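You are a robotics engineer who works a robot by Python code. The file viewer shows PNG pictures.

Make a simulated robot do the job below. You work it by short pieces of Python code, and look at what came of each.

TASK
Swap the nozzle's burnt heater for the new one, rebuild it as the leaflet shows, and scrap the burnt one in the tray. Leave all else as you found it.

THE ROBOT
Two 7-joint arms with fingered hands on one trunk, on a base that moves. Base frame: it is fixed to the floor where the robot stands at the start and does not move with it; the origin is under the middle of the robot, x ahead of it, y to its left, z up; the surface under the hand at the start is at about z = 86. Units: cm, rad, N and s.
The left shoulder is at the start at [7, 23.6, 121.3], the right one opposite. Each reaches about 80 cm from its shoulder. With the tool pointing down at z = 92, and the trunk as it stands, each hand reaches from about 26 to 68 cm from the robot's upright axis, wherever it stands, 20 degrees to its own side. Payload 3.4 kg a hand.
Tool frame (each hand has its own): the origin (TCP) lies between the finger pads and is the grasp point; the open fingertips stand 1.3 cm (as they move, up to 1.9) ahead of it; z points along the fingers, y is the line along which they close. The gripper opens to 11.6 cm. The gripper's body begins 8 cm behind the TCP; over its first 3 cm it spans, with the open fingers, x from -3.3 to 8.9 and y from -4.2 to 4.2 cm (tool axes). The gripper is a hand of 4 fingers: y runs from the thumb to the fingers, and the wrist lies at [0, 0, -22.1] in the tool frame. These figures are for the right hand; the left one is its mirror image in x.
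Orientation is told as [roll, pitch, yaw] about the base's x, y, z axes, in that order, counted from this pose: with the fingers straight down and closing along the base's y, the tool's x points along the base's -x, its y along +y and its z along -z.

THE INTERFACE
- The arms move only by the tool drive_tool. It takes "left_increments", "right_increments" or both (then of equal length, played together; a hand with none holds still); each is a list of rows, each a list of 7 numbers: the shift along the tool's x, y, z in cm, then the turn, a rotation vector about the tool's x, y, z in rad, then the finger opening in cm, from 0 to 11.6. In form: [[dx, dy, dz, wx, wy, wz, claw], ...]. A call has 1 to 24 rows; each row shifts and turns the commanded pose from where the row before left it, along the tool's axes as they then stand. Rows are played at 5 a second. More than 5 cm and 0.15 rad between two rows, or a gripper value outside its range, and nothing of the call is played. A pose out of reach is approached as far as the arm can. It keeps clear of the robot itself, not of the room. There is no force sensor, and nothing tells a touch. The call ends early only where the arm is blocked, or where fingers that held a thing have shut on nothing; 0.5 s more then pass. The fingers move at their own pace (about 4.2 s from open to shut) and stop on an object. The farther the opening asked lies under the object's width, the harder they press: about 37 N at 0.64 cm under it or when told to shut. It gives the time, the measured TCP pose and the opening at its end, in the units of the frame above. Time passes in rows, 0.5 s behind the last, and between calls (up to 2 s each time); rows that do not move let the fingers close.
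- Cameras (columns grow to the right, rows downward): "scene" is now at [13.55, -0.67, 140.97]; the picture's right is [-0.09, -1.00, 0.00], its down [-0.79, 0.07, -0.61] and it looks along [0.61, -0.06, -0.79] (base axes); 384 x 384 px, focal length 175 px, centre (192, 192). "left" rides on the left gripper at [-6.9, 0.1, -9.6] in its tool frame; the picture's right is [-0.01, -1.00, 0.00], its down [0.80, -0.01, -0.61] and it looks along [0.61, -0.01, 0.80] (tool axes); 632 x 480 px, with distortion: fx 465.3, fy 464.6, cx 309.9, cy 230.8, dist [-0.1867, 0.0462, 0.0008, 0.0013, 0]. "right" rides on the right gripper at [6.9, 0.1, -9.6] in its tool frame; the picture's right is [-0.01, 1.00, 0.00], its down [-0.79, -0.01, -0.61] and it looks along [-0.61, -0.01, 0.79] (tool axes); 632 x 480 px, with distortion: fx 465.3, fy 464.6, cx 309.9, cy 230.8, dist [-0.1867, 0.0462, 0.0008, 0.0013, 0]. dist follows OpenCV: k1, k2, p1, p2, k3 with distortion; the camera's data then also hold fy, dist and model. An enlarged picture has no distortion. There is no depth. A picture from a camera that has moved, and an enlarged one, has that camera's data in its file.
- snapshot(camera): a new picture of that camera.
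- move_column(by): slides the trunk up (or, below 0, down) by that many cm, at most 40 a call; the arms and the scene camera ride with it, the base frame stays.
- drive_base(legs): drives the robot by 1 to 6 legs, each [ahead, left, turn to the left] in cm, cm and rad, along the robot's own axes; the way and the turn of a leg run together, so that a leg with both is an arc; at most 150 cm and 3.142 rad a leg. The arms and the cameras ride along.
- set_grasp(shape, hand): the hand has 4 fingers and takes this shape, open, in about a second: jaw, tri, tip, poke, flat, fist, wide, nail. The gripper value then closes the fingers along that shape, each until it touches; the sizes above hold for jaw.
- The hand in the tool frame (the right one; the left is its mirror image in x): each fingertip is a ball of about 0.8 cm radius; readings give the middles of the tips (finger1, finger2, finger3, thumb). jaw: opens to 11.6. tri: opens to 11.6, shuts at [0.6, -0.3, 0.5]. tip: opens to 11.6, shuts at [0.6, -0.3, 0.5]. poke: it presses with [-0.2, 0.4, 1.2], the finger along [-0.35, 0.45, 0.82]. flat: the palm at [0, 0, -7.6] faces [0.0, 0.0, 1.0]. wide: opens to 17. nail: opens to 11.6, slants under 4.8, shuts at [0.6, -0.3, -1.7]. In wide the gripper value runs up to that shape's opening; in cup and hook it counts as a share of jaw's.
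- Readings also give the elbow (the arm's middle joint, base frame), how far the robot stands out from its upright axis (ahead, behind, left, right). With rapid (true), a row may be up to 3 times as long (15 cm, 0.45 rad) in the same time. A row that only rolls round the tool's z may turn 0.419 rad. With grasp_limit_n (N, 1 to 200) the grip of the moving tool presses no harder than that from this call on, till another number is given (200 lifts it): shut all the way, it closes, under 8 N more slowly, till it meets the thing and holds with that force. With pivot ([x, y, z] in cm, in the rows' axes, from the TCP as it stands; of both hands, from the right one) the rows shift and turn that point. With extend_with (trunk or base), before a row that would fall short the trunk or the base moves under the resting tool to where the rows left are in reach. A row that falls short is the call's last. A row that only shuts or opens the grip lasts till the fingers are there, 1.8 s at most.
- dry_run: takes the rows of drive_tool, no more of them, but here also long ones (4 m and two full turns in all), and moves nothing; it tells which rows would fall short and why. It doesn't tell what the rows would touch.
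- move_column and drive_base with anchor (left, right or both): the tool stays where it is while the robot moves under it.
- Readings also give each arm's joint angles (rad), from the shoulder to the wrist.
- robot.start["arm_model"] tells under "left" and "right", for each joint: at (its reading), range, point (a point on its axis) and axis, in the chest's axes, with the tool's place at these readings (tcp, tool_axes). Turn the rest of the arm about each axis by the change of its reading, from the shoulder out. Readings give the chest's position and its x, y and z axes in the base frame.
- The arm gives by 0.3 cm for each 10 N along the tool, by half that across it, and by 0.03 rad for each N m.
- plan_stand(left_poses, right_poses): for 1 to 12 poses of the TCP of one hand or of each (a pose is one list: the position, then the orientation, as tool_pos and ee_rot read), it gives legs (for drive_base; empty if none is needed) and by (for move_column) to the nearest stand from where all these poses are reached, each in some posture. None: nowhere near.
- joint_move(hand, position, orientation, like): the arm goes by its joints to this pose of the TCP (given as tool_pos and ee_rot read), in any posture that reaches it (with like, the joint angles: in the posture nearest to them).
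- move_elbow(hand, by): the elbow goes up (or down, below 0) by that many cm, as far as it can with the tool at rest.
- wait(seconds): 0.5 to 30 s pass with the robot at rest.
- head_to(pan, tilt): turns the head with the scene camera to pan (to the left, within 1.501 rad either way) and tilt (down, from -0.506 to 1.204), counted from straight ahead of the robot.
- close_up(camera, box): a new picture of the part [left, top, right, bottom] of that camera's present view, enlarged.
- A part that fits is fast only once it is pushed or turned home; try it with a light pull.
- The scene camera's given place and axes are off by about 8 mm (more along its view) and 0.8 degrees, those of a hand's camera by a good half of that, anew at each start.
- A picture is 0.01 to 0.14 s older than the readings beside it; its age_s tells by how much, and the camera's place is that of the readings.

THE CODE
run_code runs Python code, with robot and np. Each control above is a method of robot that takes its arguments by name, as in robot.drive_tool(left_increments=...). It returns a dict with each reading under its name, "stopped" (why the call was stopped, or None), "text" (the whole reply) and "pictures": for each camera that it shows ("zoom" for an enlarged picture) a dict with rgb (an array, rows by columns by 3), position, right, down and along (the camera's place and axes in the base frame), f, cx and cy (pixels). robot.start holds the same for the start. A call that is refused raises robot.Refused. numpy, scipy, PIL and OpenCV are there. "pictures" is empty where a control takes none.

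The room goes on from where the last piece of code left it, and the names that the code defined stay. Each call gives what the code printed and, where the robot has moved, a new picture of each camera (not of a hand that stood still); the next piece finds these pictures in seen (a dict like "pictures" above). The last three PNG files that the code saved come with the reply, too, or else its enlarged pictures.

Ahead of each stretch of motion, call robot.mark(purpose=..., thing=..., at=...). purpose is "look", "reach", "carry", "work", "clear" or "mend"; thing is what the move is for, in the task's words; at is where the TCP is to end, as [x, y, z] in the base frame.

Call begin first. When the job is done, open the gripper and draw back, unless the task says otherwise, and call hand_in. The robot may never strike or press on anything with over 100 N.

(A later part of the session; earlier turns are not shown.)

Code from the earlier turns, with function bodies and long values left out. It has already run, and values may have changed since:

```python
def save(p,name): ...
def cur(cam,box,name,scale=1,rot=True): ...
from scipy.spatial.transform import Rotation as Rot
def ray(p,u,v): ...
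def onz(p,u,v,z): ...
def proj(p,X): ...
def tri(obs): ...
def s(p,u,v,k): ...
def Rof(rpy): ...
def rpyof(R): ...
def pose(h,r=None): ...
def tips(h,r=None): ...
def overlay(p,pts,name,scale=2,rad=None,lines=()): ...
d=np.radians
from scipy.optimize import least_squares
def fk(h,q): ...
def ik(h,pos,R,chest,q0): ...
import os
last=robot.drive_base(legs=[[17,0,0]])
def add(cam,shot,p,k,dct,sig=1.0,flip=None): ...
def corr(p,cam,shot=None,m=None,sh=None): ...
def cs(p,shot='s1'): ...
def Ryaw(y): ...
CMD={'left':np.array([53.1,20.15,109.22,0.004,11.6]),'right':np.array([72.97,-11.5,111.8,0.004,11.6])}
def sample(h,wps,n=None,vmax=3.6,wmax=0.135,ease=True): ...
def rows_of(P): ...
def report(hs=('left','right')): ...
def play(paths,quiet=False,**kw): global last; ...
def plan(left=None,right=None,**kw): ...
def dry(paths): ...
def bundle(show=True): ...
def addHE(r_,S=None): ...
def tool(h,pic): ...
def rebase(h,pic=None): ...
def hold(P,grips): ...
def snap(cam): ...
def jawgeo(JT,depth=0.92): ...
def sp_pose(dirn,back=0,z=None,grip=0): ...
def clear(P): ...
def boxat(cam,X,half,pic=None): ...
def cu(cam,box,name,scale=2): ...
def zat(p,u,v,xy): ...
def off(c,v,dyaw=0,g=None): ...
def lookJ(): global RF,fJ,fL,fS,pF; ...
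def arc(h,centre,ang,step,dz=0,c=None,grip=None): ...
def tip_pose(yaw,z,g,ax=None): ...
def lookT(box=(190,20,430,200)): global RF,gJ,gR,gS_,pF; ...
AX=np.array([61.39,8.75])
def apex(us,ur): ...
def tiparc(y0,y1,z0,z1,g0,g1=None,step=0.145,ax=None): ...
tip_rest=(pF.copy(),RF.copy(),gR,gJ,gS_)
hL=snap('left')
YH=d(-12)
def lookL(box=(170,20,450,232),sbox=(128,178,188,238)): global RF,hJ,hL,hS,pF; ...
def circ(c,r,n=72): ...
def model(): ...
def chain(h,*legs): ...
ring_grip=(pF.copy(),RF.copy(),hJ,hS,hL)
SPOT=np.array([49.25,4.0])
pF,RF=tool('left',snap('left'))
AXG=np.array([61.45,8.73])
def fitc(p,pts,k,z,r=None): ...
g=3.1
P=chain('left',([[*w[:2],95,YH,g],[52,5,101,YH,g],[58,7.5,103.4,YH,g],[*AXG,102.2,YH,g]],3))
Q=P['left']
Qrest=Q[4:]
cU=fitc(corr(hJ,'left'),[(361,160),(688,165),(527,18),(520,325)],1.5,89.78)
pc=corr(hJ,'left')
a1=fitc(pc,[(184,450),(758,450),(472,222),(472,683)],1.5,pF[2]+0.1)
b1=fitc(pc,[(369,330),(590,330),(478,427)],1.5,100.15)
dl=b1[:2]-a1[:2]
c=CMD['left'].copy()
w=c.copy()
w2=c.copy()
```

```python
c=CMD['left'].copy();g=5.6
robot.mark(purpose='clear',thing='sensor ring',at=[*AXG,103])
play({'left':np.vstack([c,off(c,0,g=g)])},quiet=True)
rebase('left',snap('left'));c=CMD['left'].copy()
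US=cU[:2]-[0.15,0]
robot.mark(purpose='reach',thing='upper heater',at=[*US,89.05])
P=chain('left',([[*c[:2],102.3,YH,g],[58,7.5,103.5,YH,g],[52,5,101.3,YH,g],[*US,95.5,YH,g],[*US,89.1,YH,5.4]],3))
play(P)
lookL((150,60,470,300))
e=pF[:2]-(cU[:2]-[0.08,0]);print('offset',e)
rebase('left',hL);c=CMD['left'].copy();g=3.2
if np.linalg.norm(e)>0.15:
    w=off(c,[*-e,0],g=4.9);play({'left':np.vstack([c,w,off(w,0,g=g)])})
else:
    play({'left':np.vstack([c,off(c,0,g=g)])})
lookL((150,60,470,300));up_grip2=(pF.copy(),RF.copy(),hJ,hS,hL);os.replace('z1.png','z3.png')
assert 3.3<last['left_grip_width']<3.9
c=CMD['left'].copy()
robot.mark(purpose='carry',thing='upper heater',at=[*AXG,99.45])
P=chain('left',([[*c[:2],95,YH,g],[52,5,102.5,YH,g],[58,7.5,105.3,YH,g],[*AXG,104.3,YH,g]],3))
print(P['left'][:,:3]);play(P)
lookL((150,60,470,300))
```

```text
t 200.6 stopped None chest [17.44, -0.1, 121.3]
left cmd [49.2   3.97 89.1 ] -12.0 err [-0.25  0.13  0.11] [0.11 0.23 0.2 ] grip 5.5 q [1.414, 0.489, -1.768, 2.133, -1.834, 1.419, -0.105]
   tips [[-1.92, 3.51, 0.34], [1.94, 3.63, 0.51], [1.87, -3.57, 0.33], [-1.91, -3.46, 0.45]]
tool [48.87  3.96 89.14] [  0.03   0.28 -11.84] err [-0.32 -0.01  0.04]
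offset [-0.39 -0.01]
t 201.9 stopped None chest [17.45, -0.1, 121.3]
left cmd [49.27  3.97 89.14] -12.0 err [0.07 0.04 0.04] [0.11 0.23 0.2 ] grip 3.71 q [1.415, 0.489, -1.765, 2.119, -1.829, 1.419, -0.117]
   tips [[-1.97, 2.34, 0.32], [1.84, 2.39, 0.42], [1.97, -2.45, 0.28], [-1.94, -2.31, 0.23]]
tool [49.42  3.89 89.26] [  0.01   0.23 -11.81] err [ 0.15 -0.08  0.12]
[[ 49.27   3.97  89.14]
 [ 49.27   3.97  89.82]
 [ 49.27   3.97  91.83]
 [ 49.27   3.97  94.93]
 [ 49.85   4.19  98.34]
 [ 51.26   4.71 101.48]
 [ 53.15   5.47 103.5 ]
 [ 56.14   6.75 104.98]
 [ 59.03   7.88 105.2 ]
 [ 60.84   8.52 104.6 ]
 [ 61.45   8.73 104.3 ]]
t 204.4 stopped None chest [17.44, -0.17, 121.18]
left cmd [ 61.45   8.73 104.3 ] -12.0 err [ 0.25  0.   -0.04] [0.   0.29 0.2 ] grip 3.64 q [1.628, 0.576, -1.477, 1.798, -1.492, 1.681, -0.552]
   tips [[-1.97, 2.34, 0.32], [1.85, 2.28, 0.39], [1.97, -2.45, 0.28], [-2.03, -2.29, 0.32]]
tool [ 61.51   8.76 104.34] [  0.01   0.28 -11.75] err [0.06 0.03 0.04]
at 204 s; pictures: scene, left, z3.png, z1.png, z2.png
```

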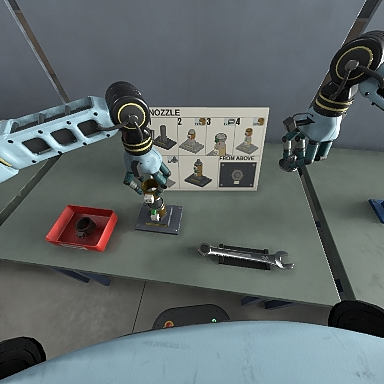

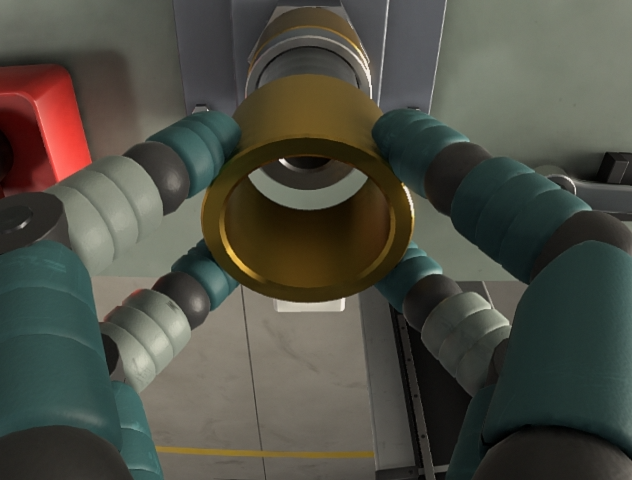

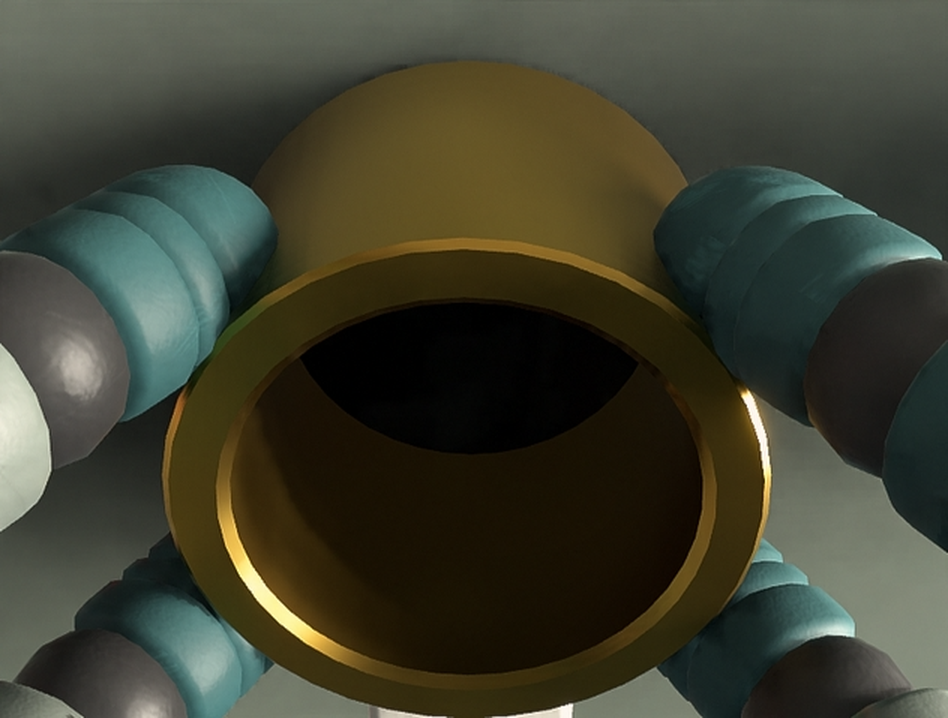

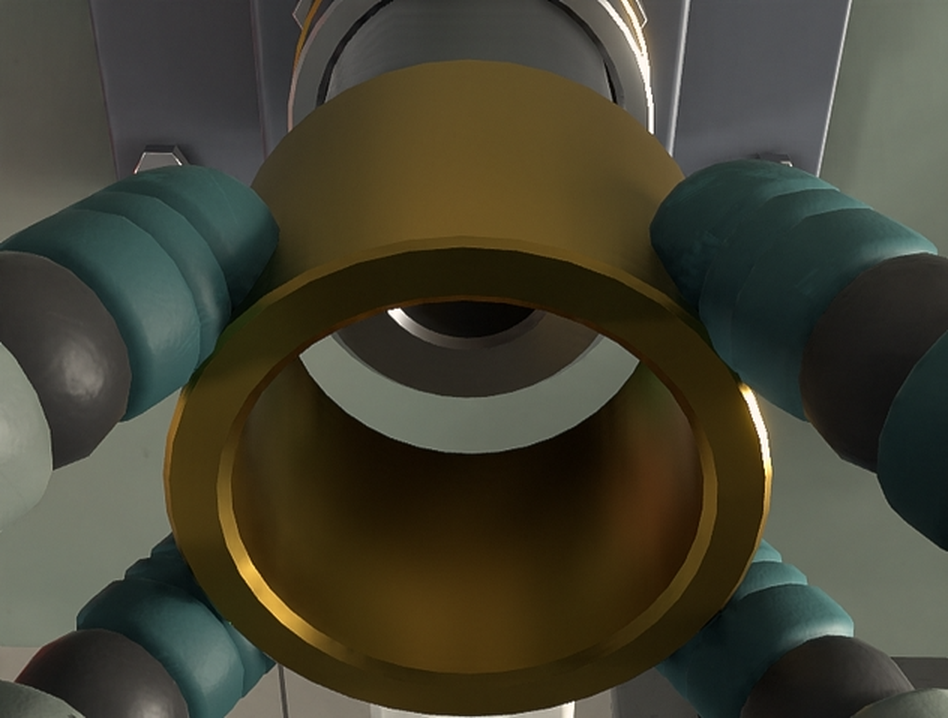

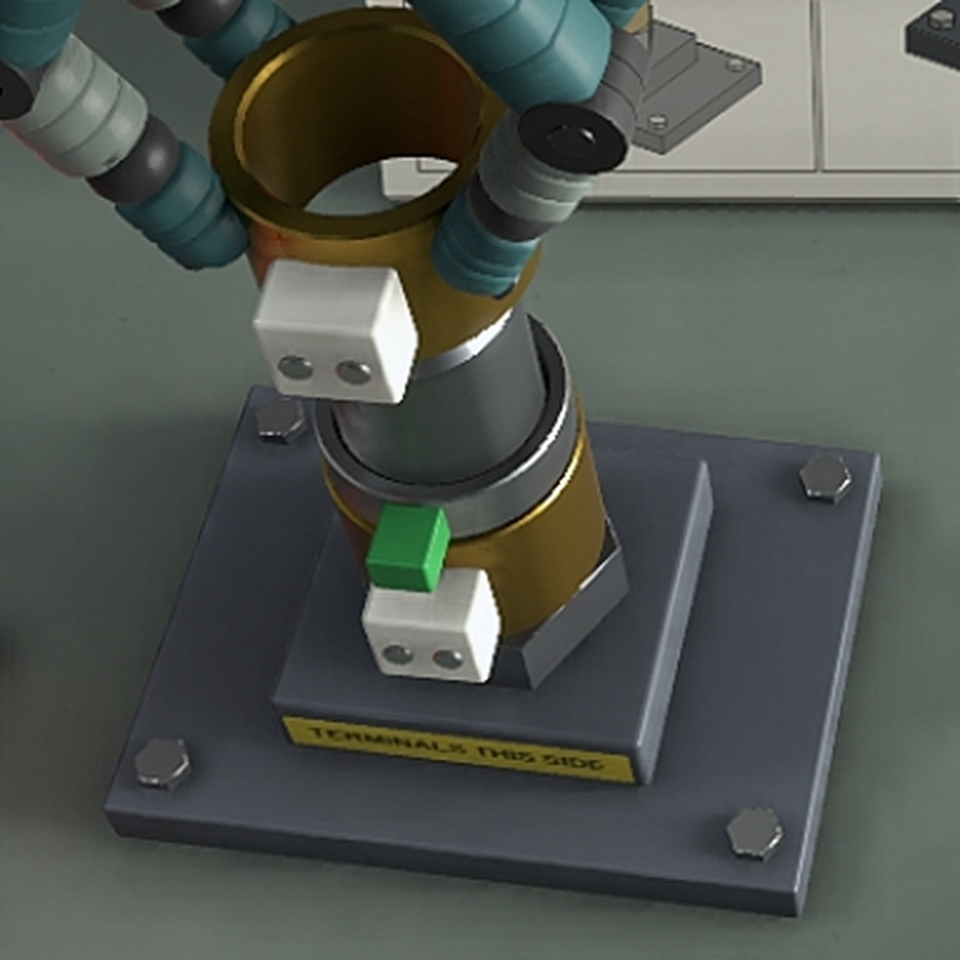

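```python
pc=corr(hJ,'left')
a1=fitc(pc,[(163,480),(772,480),(468,237),(468,716)],1.5,pF[2]+0.52)
b2=fitc(pc,[(387,311),(467,347),(545,313)],1.5,100.15,1.1);print(a1,b2)
dl=b2[:2]-a1[:2];assert np.linalg.norm(dl)<0.2
rebase('left',hL);c=CMD['left'].copy()
play(chain('left',([off(c,[*dl,-1.7],d(-0.3))],0.45)))
lookL((150,60,470,300))
assert abs(pF[2]-CMD['left'][2])<0.3
c=CMD['left'].copy();w=c.copy();w[2]=100.25;w2=c.copy();w2[2]=99.55
play(chain('left',([w],0.9),([w2],0.35)))
lookL((150,60,470,300))
```

```text
[61.49  8.67  2.57] [61.39  8.71  2.  ]
t 205.7 stopped None chest [17.41, -0.19, 121.18]
left cmd [ 61.41   8.8  102.64] -12.3 err [ 0.19  0.14 -0.19] [ 0.    0.17 -0.02] grip 3.65 q [1.6, 0.585, -1.497, 1.812, -1.525, 1.653, -0.56]
   tips [[-1.97, 2.34, 0.32], [1.85, 2.28, 0.39], [1.97, -2.45, 0.28], [-1.86, -2.35, 0.28]]
tool [ 61.54   9.05 102.55] [  0.03   0.24 -12.3 ] err [ 0.13  0.24 -0.09]
t 207.6 stopped None chest [17.45, -0.12, 121.43]
left cmd [61.41  8.8  99.55] -12.3 err [0.08 0.05 0.06] [ 0.    0.17 -0.02] grip 3.65 q [1.566, 0.592, -1.548, 1.82, -1.571, 1.588, -0.56]
   tips [[-1.97, 2.34, 0.32], [1.85, 2.28, 0.39], [1.97, -2.45, 0.28], [-1.86, -2.35, 0.28]]
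tool [61.46  8.89 99.65] [ -0.02   0.2  -12.23] err [0.05 0.08 0.1 ]
at 208 s; pictures: scene, left, z1.png, z2.png
```

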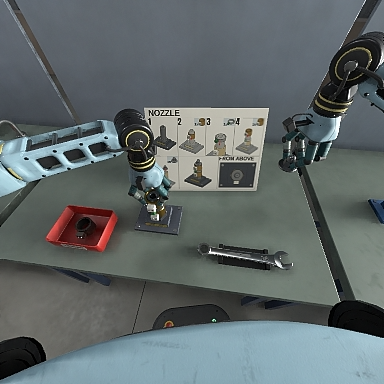

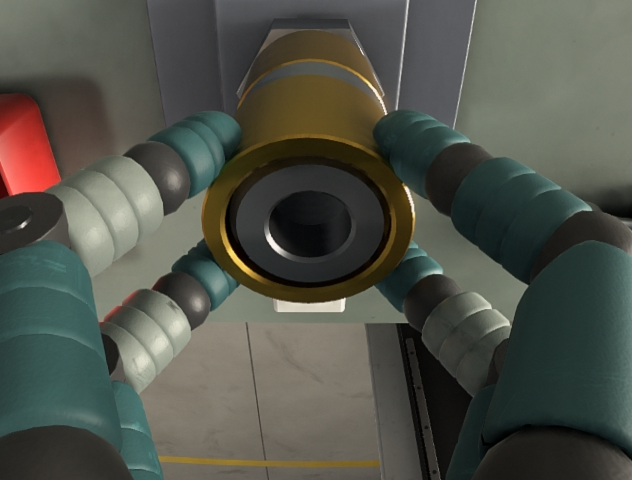

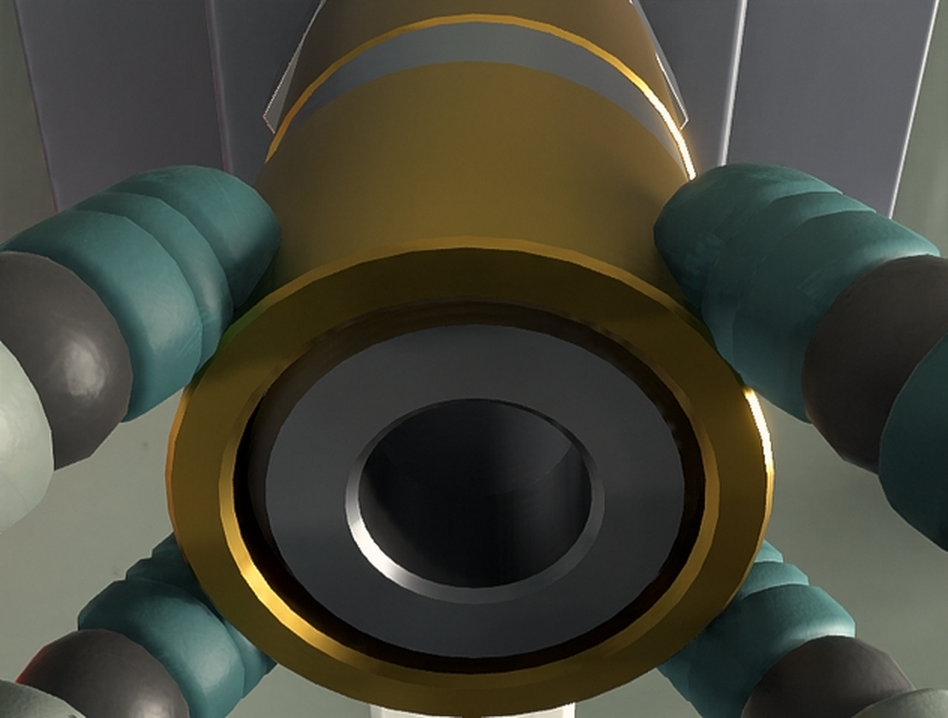

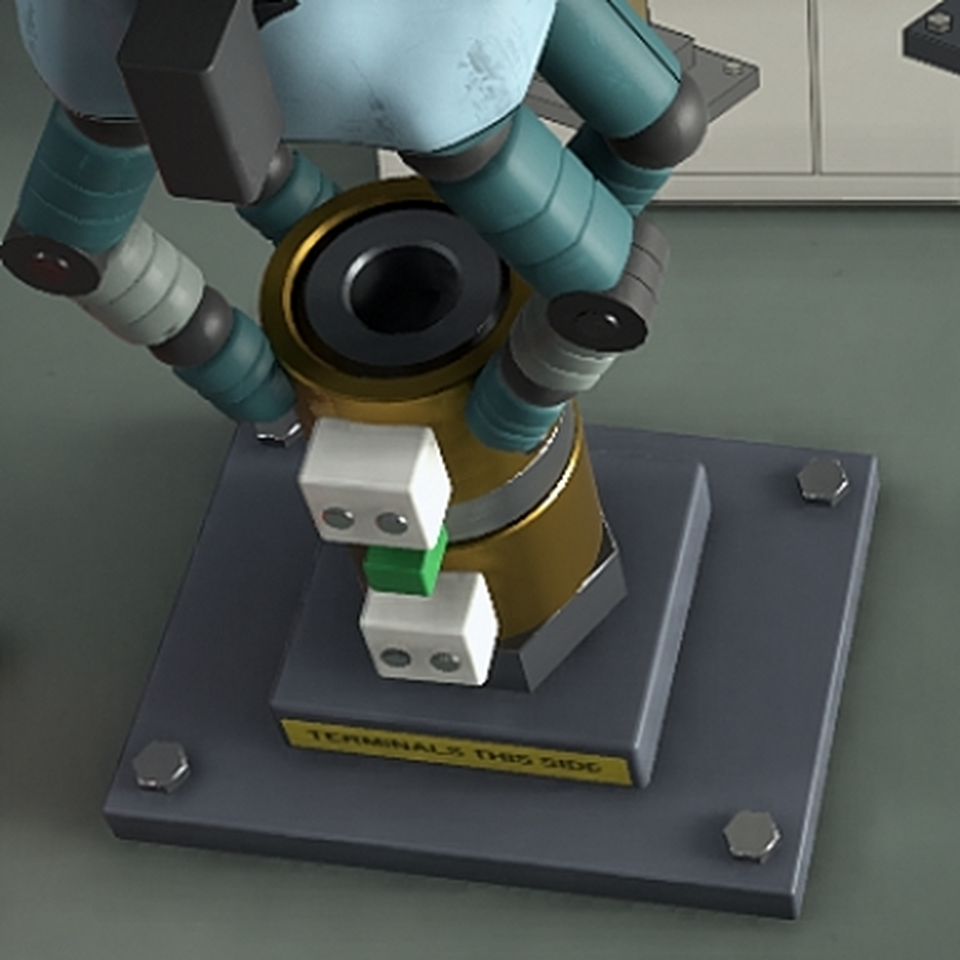

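```python
c=CMD['left'].copy();g=5.6
parkL=np.array([53,31,106,d(77),5.0])
robot.mark(purpose='clear',thing='upper heater',at=parkL[:3].tolist())
play({'left':np.vstack([c,off(c,0,g=g)])},quiet=True)
play(chain('left',([[c[0],c[1]+0.1,103.6,YH,g],parkL],3.2)))
t1=cu('right',(190,40,430,220),'z1.png',1.5)
t2=cu('scene',(265,135,315,185),'z2.png',2)
t3=cu('scene',(128,178,188,238),'z3.png',2)
```

```text
t 214.6 stopped None chest [17.37, -0.04, 121.35]
left cmd [ 53.  31. 106.] 77.0 err [0.04 0.05 0.02] [ 0.23 -0.11  0.06] grip 5.08 q [1.642, 1.445, -1.401, 2.236, -1.415, 1.756, 0.576]
   tips [[-1.93, 3.43, 0.4], [1.91, 3.42, 0.53], [1.81, -3.36, 0.48], [-1.96, -3.32, 0.48]]
at 215 s; pictures: scene, left, z1.png, z2.png, z3.png
```

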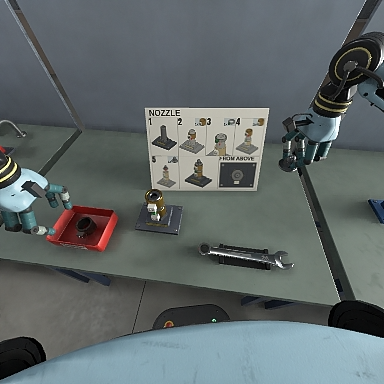

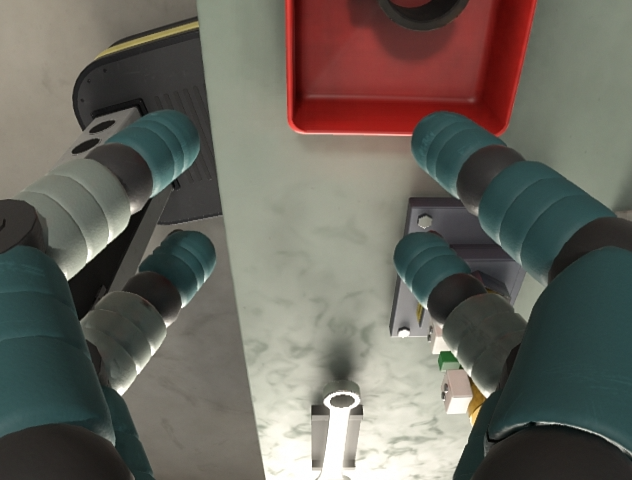

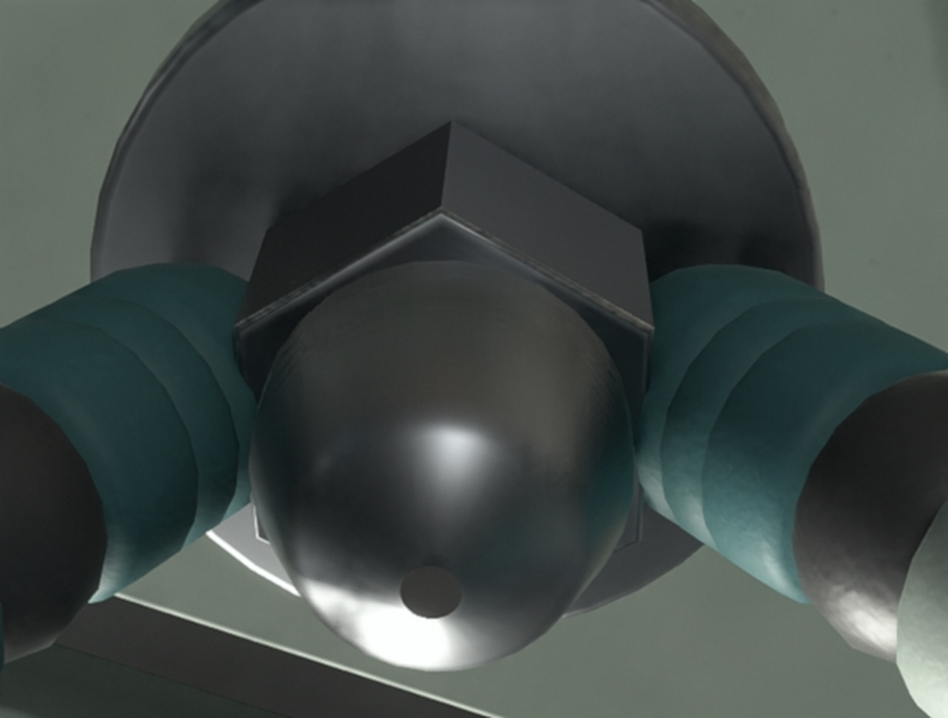

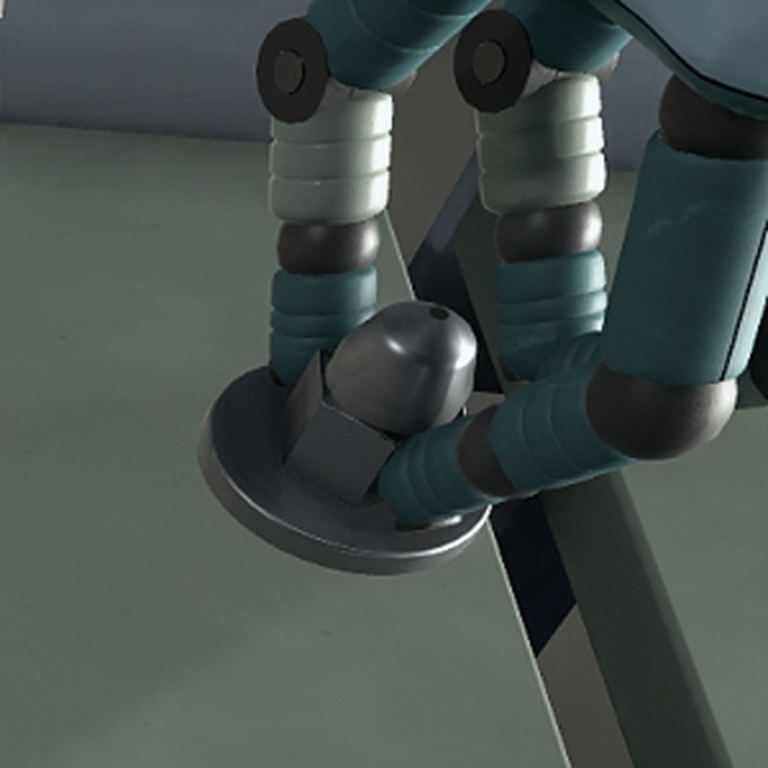

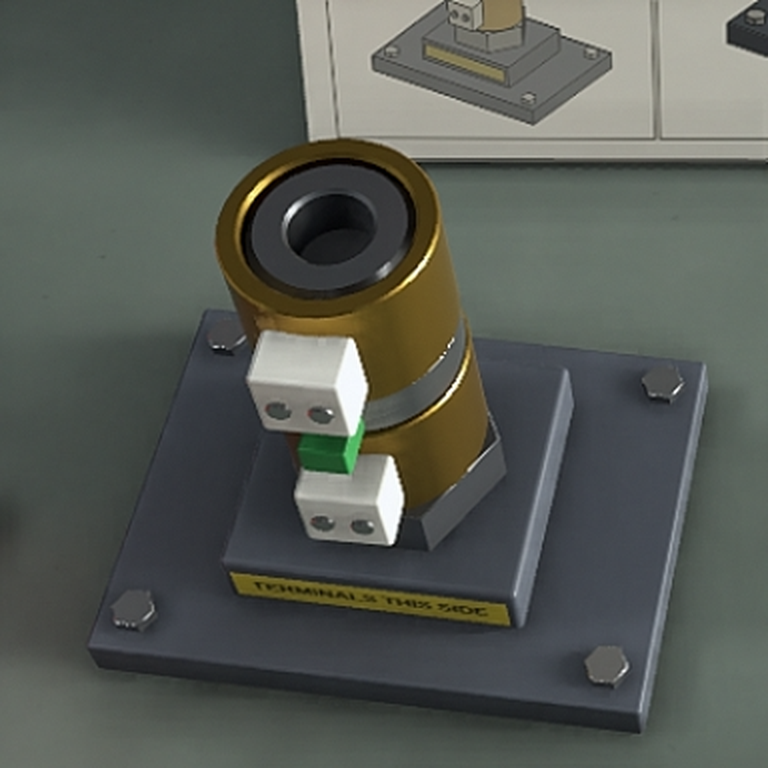

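```python
def tipfit(p,Rt,pt,obs,k=1.5):
    # model in tool-like axes: x toward the camera, z down; origin at the hexagon's top
    r_=1.375;M={'n':(r_,0),'l':(r_/2,-r_*.866),'r':(r_/2,r_*.866),'fl':(-r_/2,-r_*.866),'fr':(-r_/2,r_*.866)}
    X=[];U=[]
    for n,uv in obs.items():
        X.append((0,0,-1.8) if n=='apex' else (*M[n[1:]],0 if n[0]=='t' else 1.58));U.append(np.array(uv)/k)
    X=np.array(X);U=np.array(U);pc=corr(p,'right')
    so=least_squares(lambda x:(proj(pc,pt+(x[:3]+Rot.from_rotvec(x[3:]).apply(X))@Rt.T)-U).ravel(),[1.9,0,0,0,0,0])
    x=so.x;stub=x[:3]+Rot.from_rotvec(x[3:]).apply([0,0,3.3])
    print('hex top in tool',x[:3],'rot',np.degrees(x[3:]),'stub',stub,'world stub',pt+Rt@stub,'world hex',pt+Rt@x[:3],'rms',np.std(so.fun).round(2));return x,pt+Rt@stub
ref=tipfit(tip_rest[3],tip_rest[1],tip_rest[0],dict(apex=(442,585),tn=(444,204),bn=(446,114),tl=(236,321),tr=(654,319),bl=(261,226),br=(635,223),tfl=(254,533),tfr=(641,530)))
gR=snap('right');pF,RF=rebase('right',gR)
now=tipfit(t1,RF,pF,dict(apex=(430,592),tn=(441,207),bn=(451,121),tl=(235,327),tr=(654,328),bl=(268,230),br=(641,231),tfl=(254,538),tfr=(642,541)))
robot.mark(purpose='carry',thing='nozzle tip',at=tip_pose(d(322),103.1,0)[:3].tolist())
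g=1.3
P=chain('right',([[63,0,107.2,d(314),g],tip_pose(d(322),104.8,g,AX+[0.03,0])],3.2))
print(P['right'][-5:,:3]);play(P)
lookT((190,0,430,220))
```

```text
hex top in tool [ 1.92 -0.1  -0.06] rot [ 0.05 -1.4   0.1 ] stub [ 1.84 -0.1   3.24] world stub [61.55  8.72 99.82] world hex [ 61.49   8.7  103.12] rms 0.84
hex top in tool [ 1.91 -0.11 -0.12] rot [-1.67 -1.77 -0.15] stub [ 1.81 -0.02  3.18] world stub [ 62.64 -28.99 106.86] world hex [ 62.54 -28.92 110.16] rms 0.46
[[ 63.    -2.16 107.54]
 [ 63.     1.43 106.91]
 [ 62.96   4.78 105.84]
 [ 62.93   6.88 105.06]
 [ 62.92   7.58 104.8 ]]
t 218.7 stopped None chest [17.37, 0.27, 121.22]
right cmd [ 62.92   7.58 104.8 ] 322.0 err [-0.07 -0.06  0.1 ] [-0.06  0.29 -0.1 ] grip 1.71 q [1.637, 0.01, -1.464, 1.286, -1.534, 1.689, -2.759]
   tips [[1.81, 1.55, 0.41], [-1.94, 0.47, -0.08], [-1.84, -0.48, -0.03], [1.88, -1.69, 0.38]]
tool [ 62.92   7.51 104.78] [ -0.07   0.22 -38.06] err [ 0.   -0.07 -0.02]
at 219 s; pictures: scene, right, z1.png, z2.png
```

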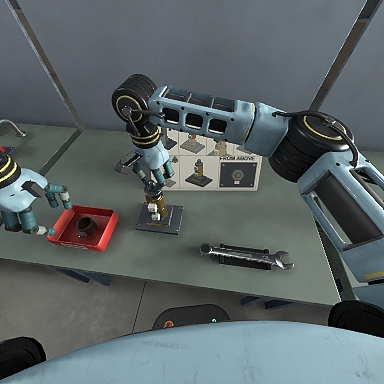

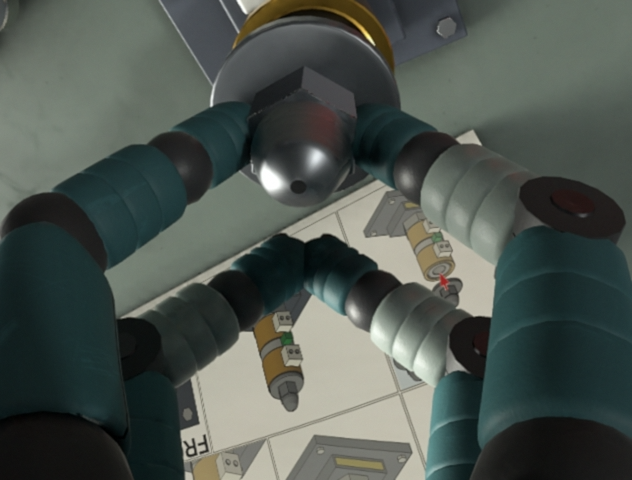

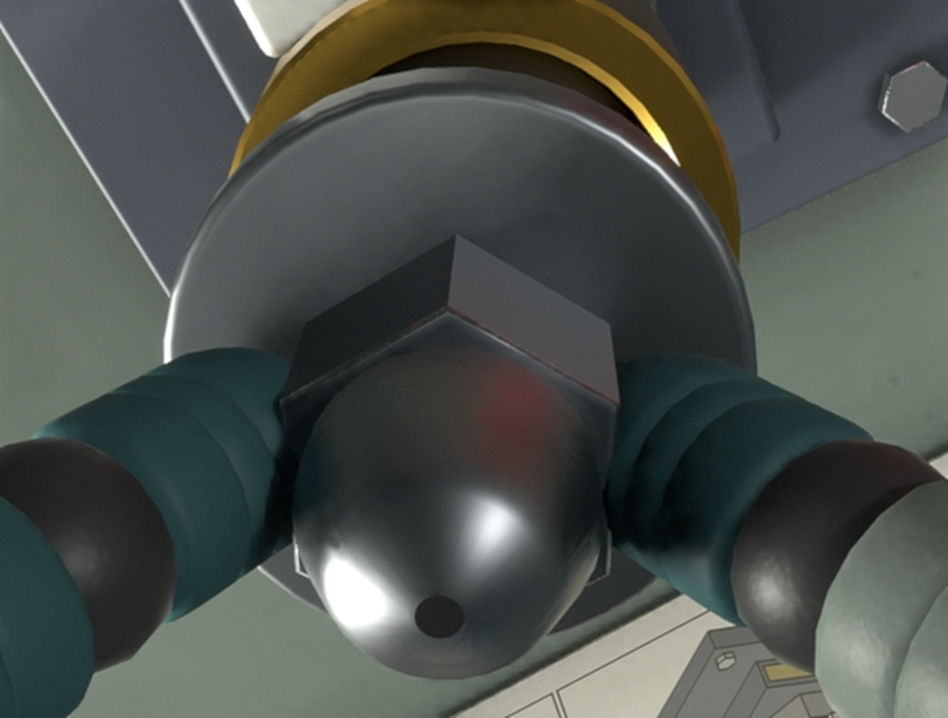

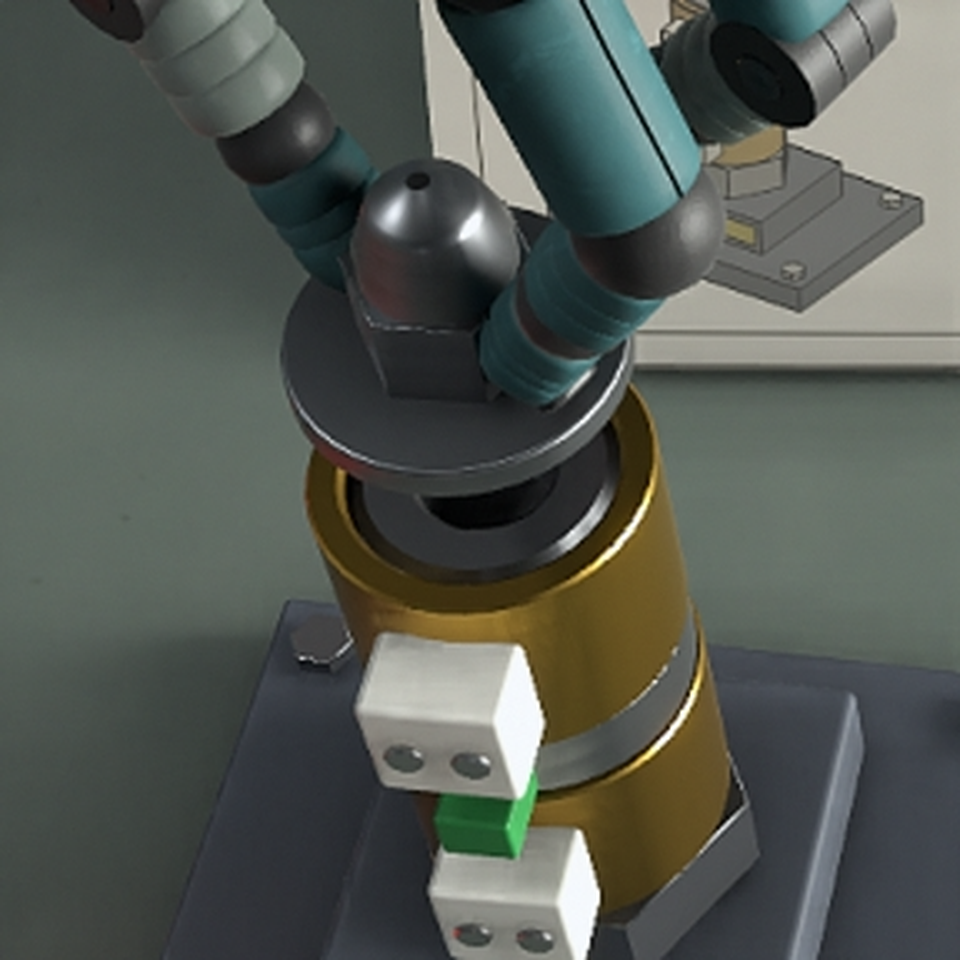

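```python
f0=fitc(corr(tip_rest[4],'scene'),[(310,440),(470,544),(641,400),(350,510),(590,497)],2.5,101.54)
f1=fitc(corr(gS_,'scene'),[(280,360),(440,473),(628,335),(330,441),(570,430)],2.5,pF[2]-1.46)
h1=fitc(corr(gJ,'right'),[(230,175),(275,60),(345,0),(600,3),(700,90),(740,240)],1.5,100.17)
f2=fitc(corr(gJ,'right'),[(164,350),(230,182),(450,90),(690,195),(756,360)],1.5,pF[2]-1.5)
print(f0,f1,h1,f2,pF+RF@np.array([1.89,-0.02,3.18]))
```

```text
[61.49  8.67  2.38] [61.47  8.61  2.44] [61.37  8.86  2.55] [61.4   8.61  2.43] [ 61.41   8.67 101.61]
at 219 s; pictures: none, as the robot has not moved
```

```python
rebase('right',gR);c=CMD['right'].copy()
w=off(c,[0.02,0.08,-0.5]);w2=w.copy();w2[2]=102.95
play(chain('right',([w,w2],0.35)))
lookT((190,40,430,220))
```

```text
t 220.3 stopped None chest [17.22, 0.35, 121.26]
right cmd [ 62.94   7.59 102.95] 322.0 err [-0.02  0.05  0.12] [-0.11  0.29 -0.1 ] grip 1.72 q [1.609, 0.01, -1.487, 1.288, -1.553, 1.662, -2.763]
   tips [[1.81, 1.55, 0.41], [-1.94, 0.47, -0.08], [-1.84, -0.48, -0.03], [1.88, -1.69, 0.38]]
tool [ 63.05   7.61 103.11] [ -0.21   0.15 -38.09] err [0.11 0.01 0.16]
at 220 s; pictures: scene, right, z1.png, z2.png
```

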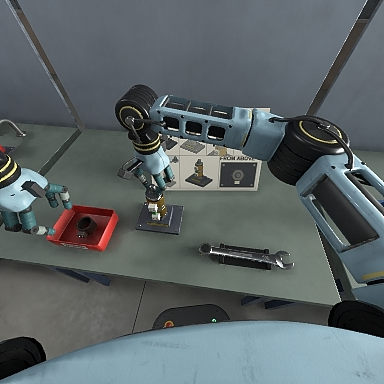

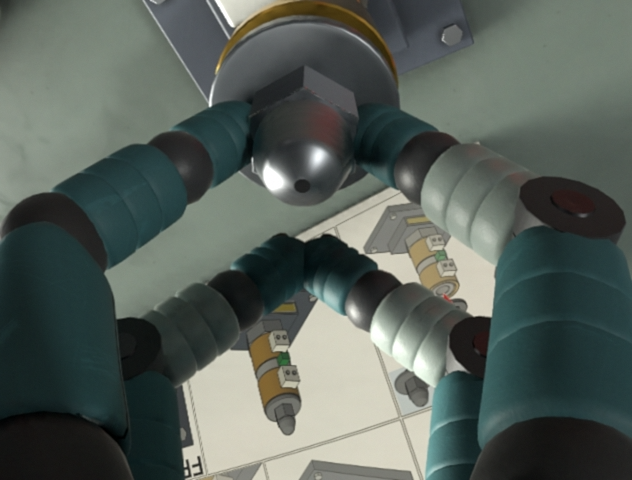

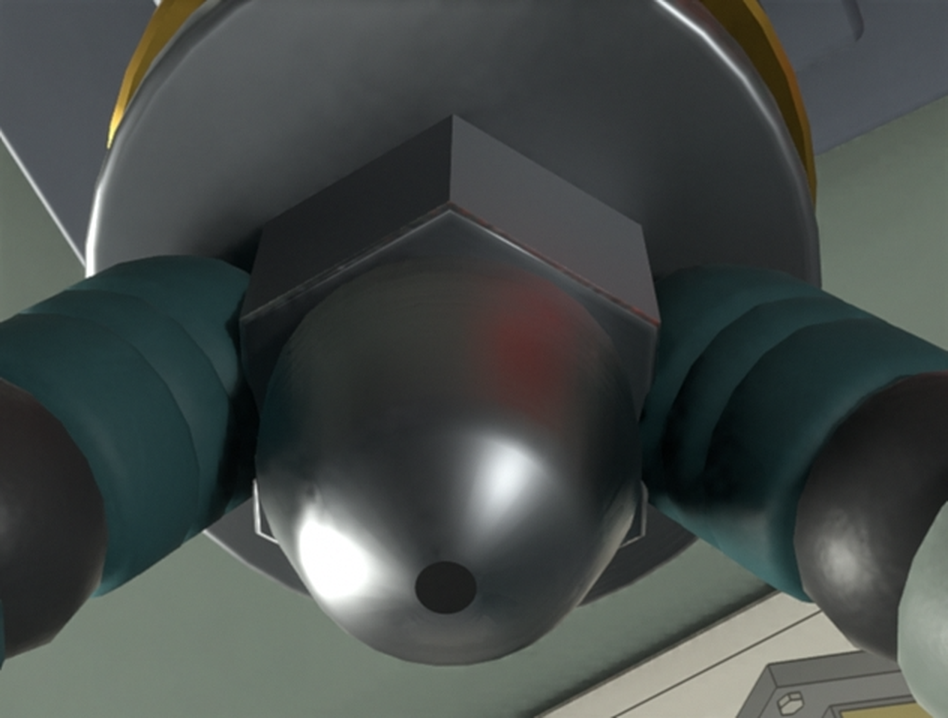

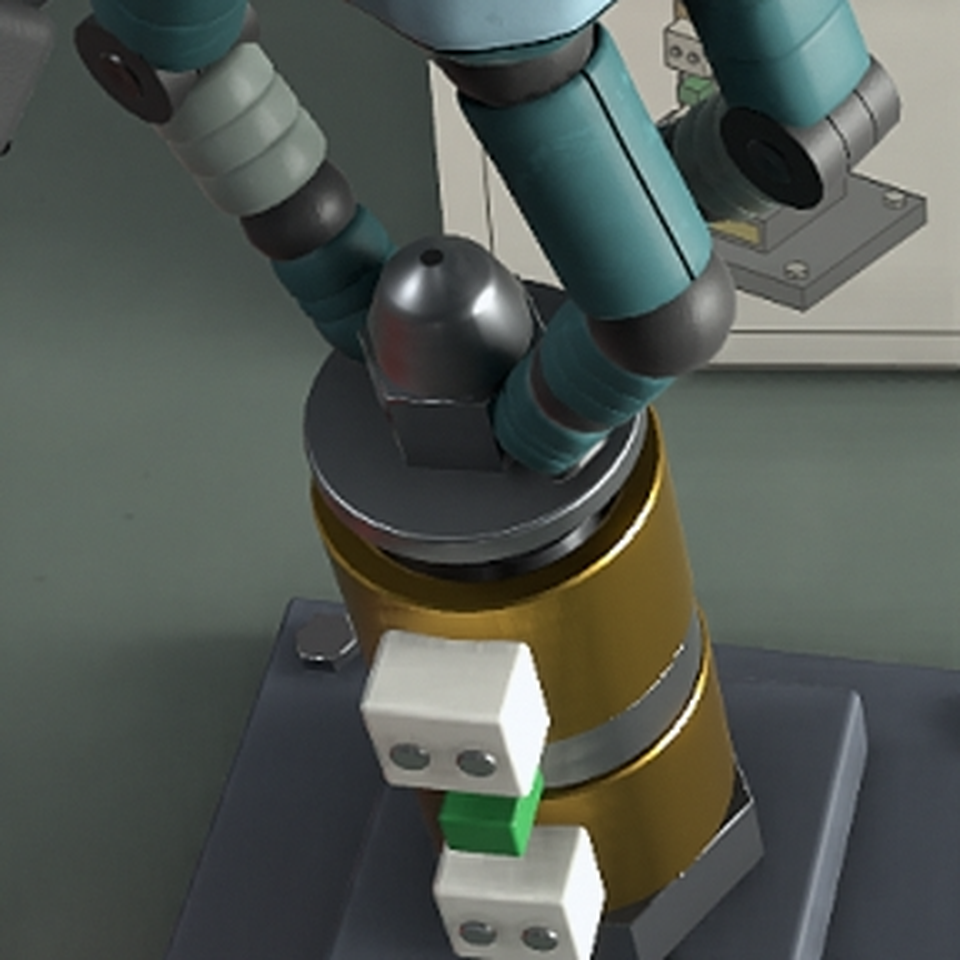

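```python
AXR=np.array([61.41,8.72]);c=CMD['right'].copy()
robot.mark(purpose='work',thing='nozzle tip',at=tip_pose(d(2),102.7,0)[:3].tolist())
play({'right':np.vstack([c,tiparc(c[3],d(2),102.95,102.7,1.3,ax=AXR)])})
lookT((190,40,430,220))
```

```text
t 229.2 stopped None chest [17.43, 0.24, 121.42]
right cmd [ 63.31   8.79 102.7 ] 2.0 err [-0.02  0.12  0.18] [-0.11  0.29 -0.57] grip 1.73 q [1.623, -0.04, -1.522, 1.216, -1.534, 1.635, 2.81]
   tips [[1.88, 1.69, 0.42], [-1.94, 0.47, -0.08], [-1.84, -0.48, -0.03], [1.88, -1.69, 0.38]]
tool [ 63.3    8.84 102.89] [-0.27  0.28  1.4 ] err [-0.    0.05  0.19]
at 229 s; pictures: scene, right, z1.png, z2.png
```

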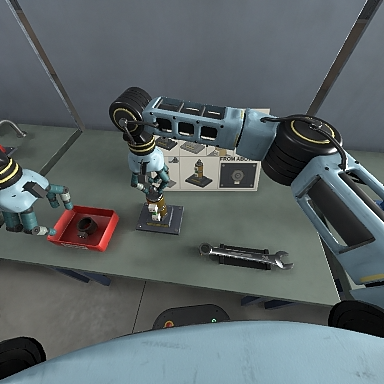

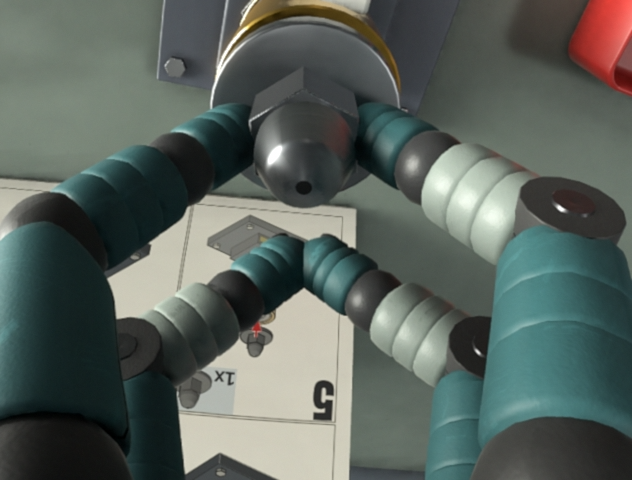

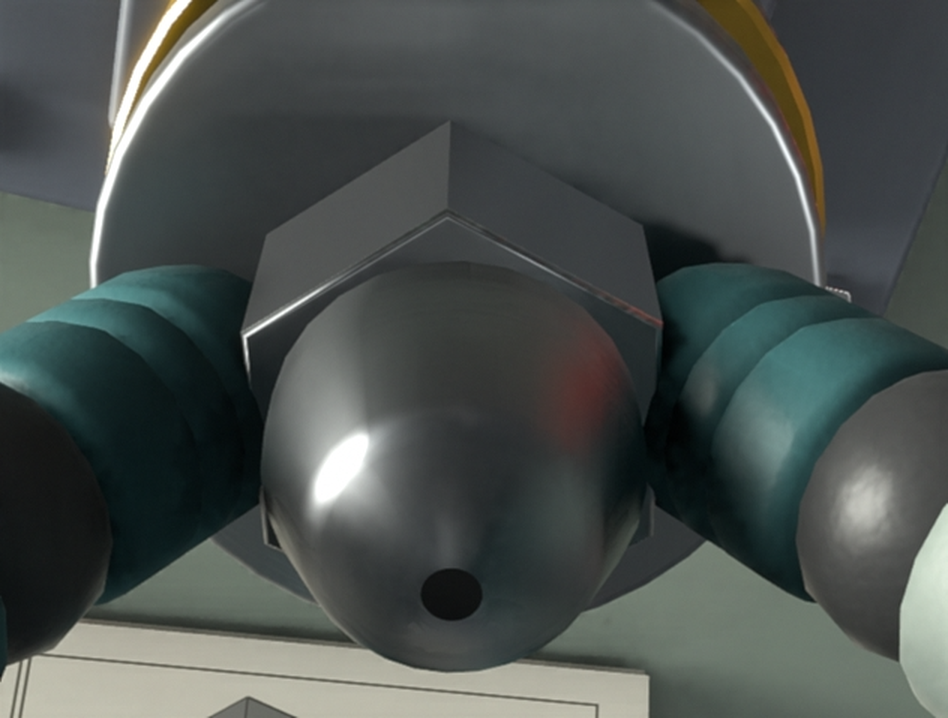

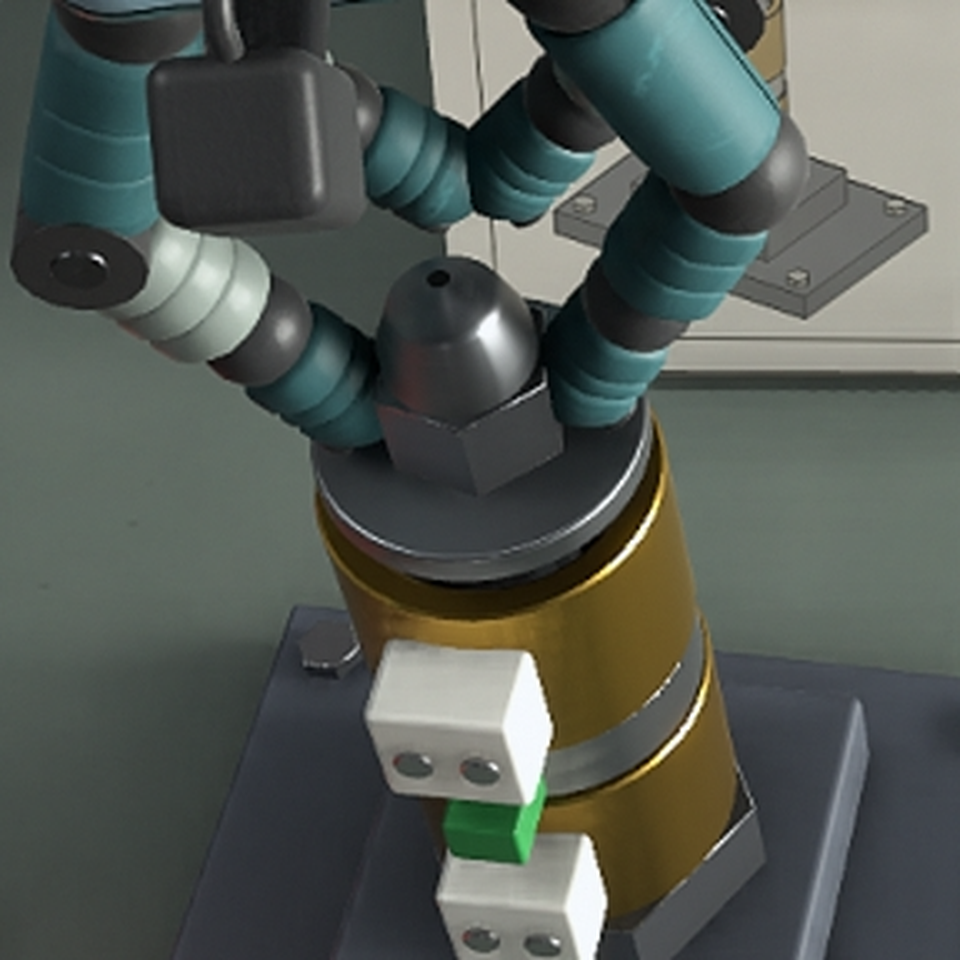

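```python
def rewind(y1,z):
    c=CMD['right'].copy()
    robot.mark(purpose='reach',thing='nozzle tip',at=tip_pose(y1,z,0)[:3].tolist())
    play({'right':np.vstack([c,off(c,[0,0,0.12],g=4.3),tiparc(c[3],y1,c[2]+0.12,z,4.3,3.7,ax=AXR)])})
    lookT((190,40,430,220))
rewind(d(303),102.9)
```

```text
t 237.9 stopped None chest [17.31, 0.15, 121.59]
right cmd [ 62.44   7.13 102.9 ] 303.0 err [ 0.12  0.01 -0.01] [-0.23 -0.06  0.05] grip 3.73 q [1.606, 0.033, -1.499, 1.33, -1.555, 1.651, -2.412]
   tips [[1.97, 2.7, 0.52], [-1.96, 2.77, 0.5], [-1.9, -2.64, 0.52], [1.95, -2.68, 0.47]]
tool [ 62.67   7.15 102.87] [ -0.24  -0.06 -57.05] err [ 0.23  0.02 -0.03]
at 238 s; pictures: scene, right, z1.png, z2.png
```

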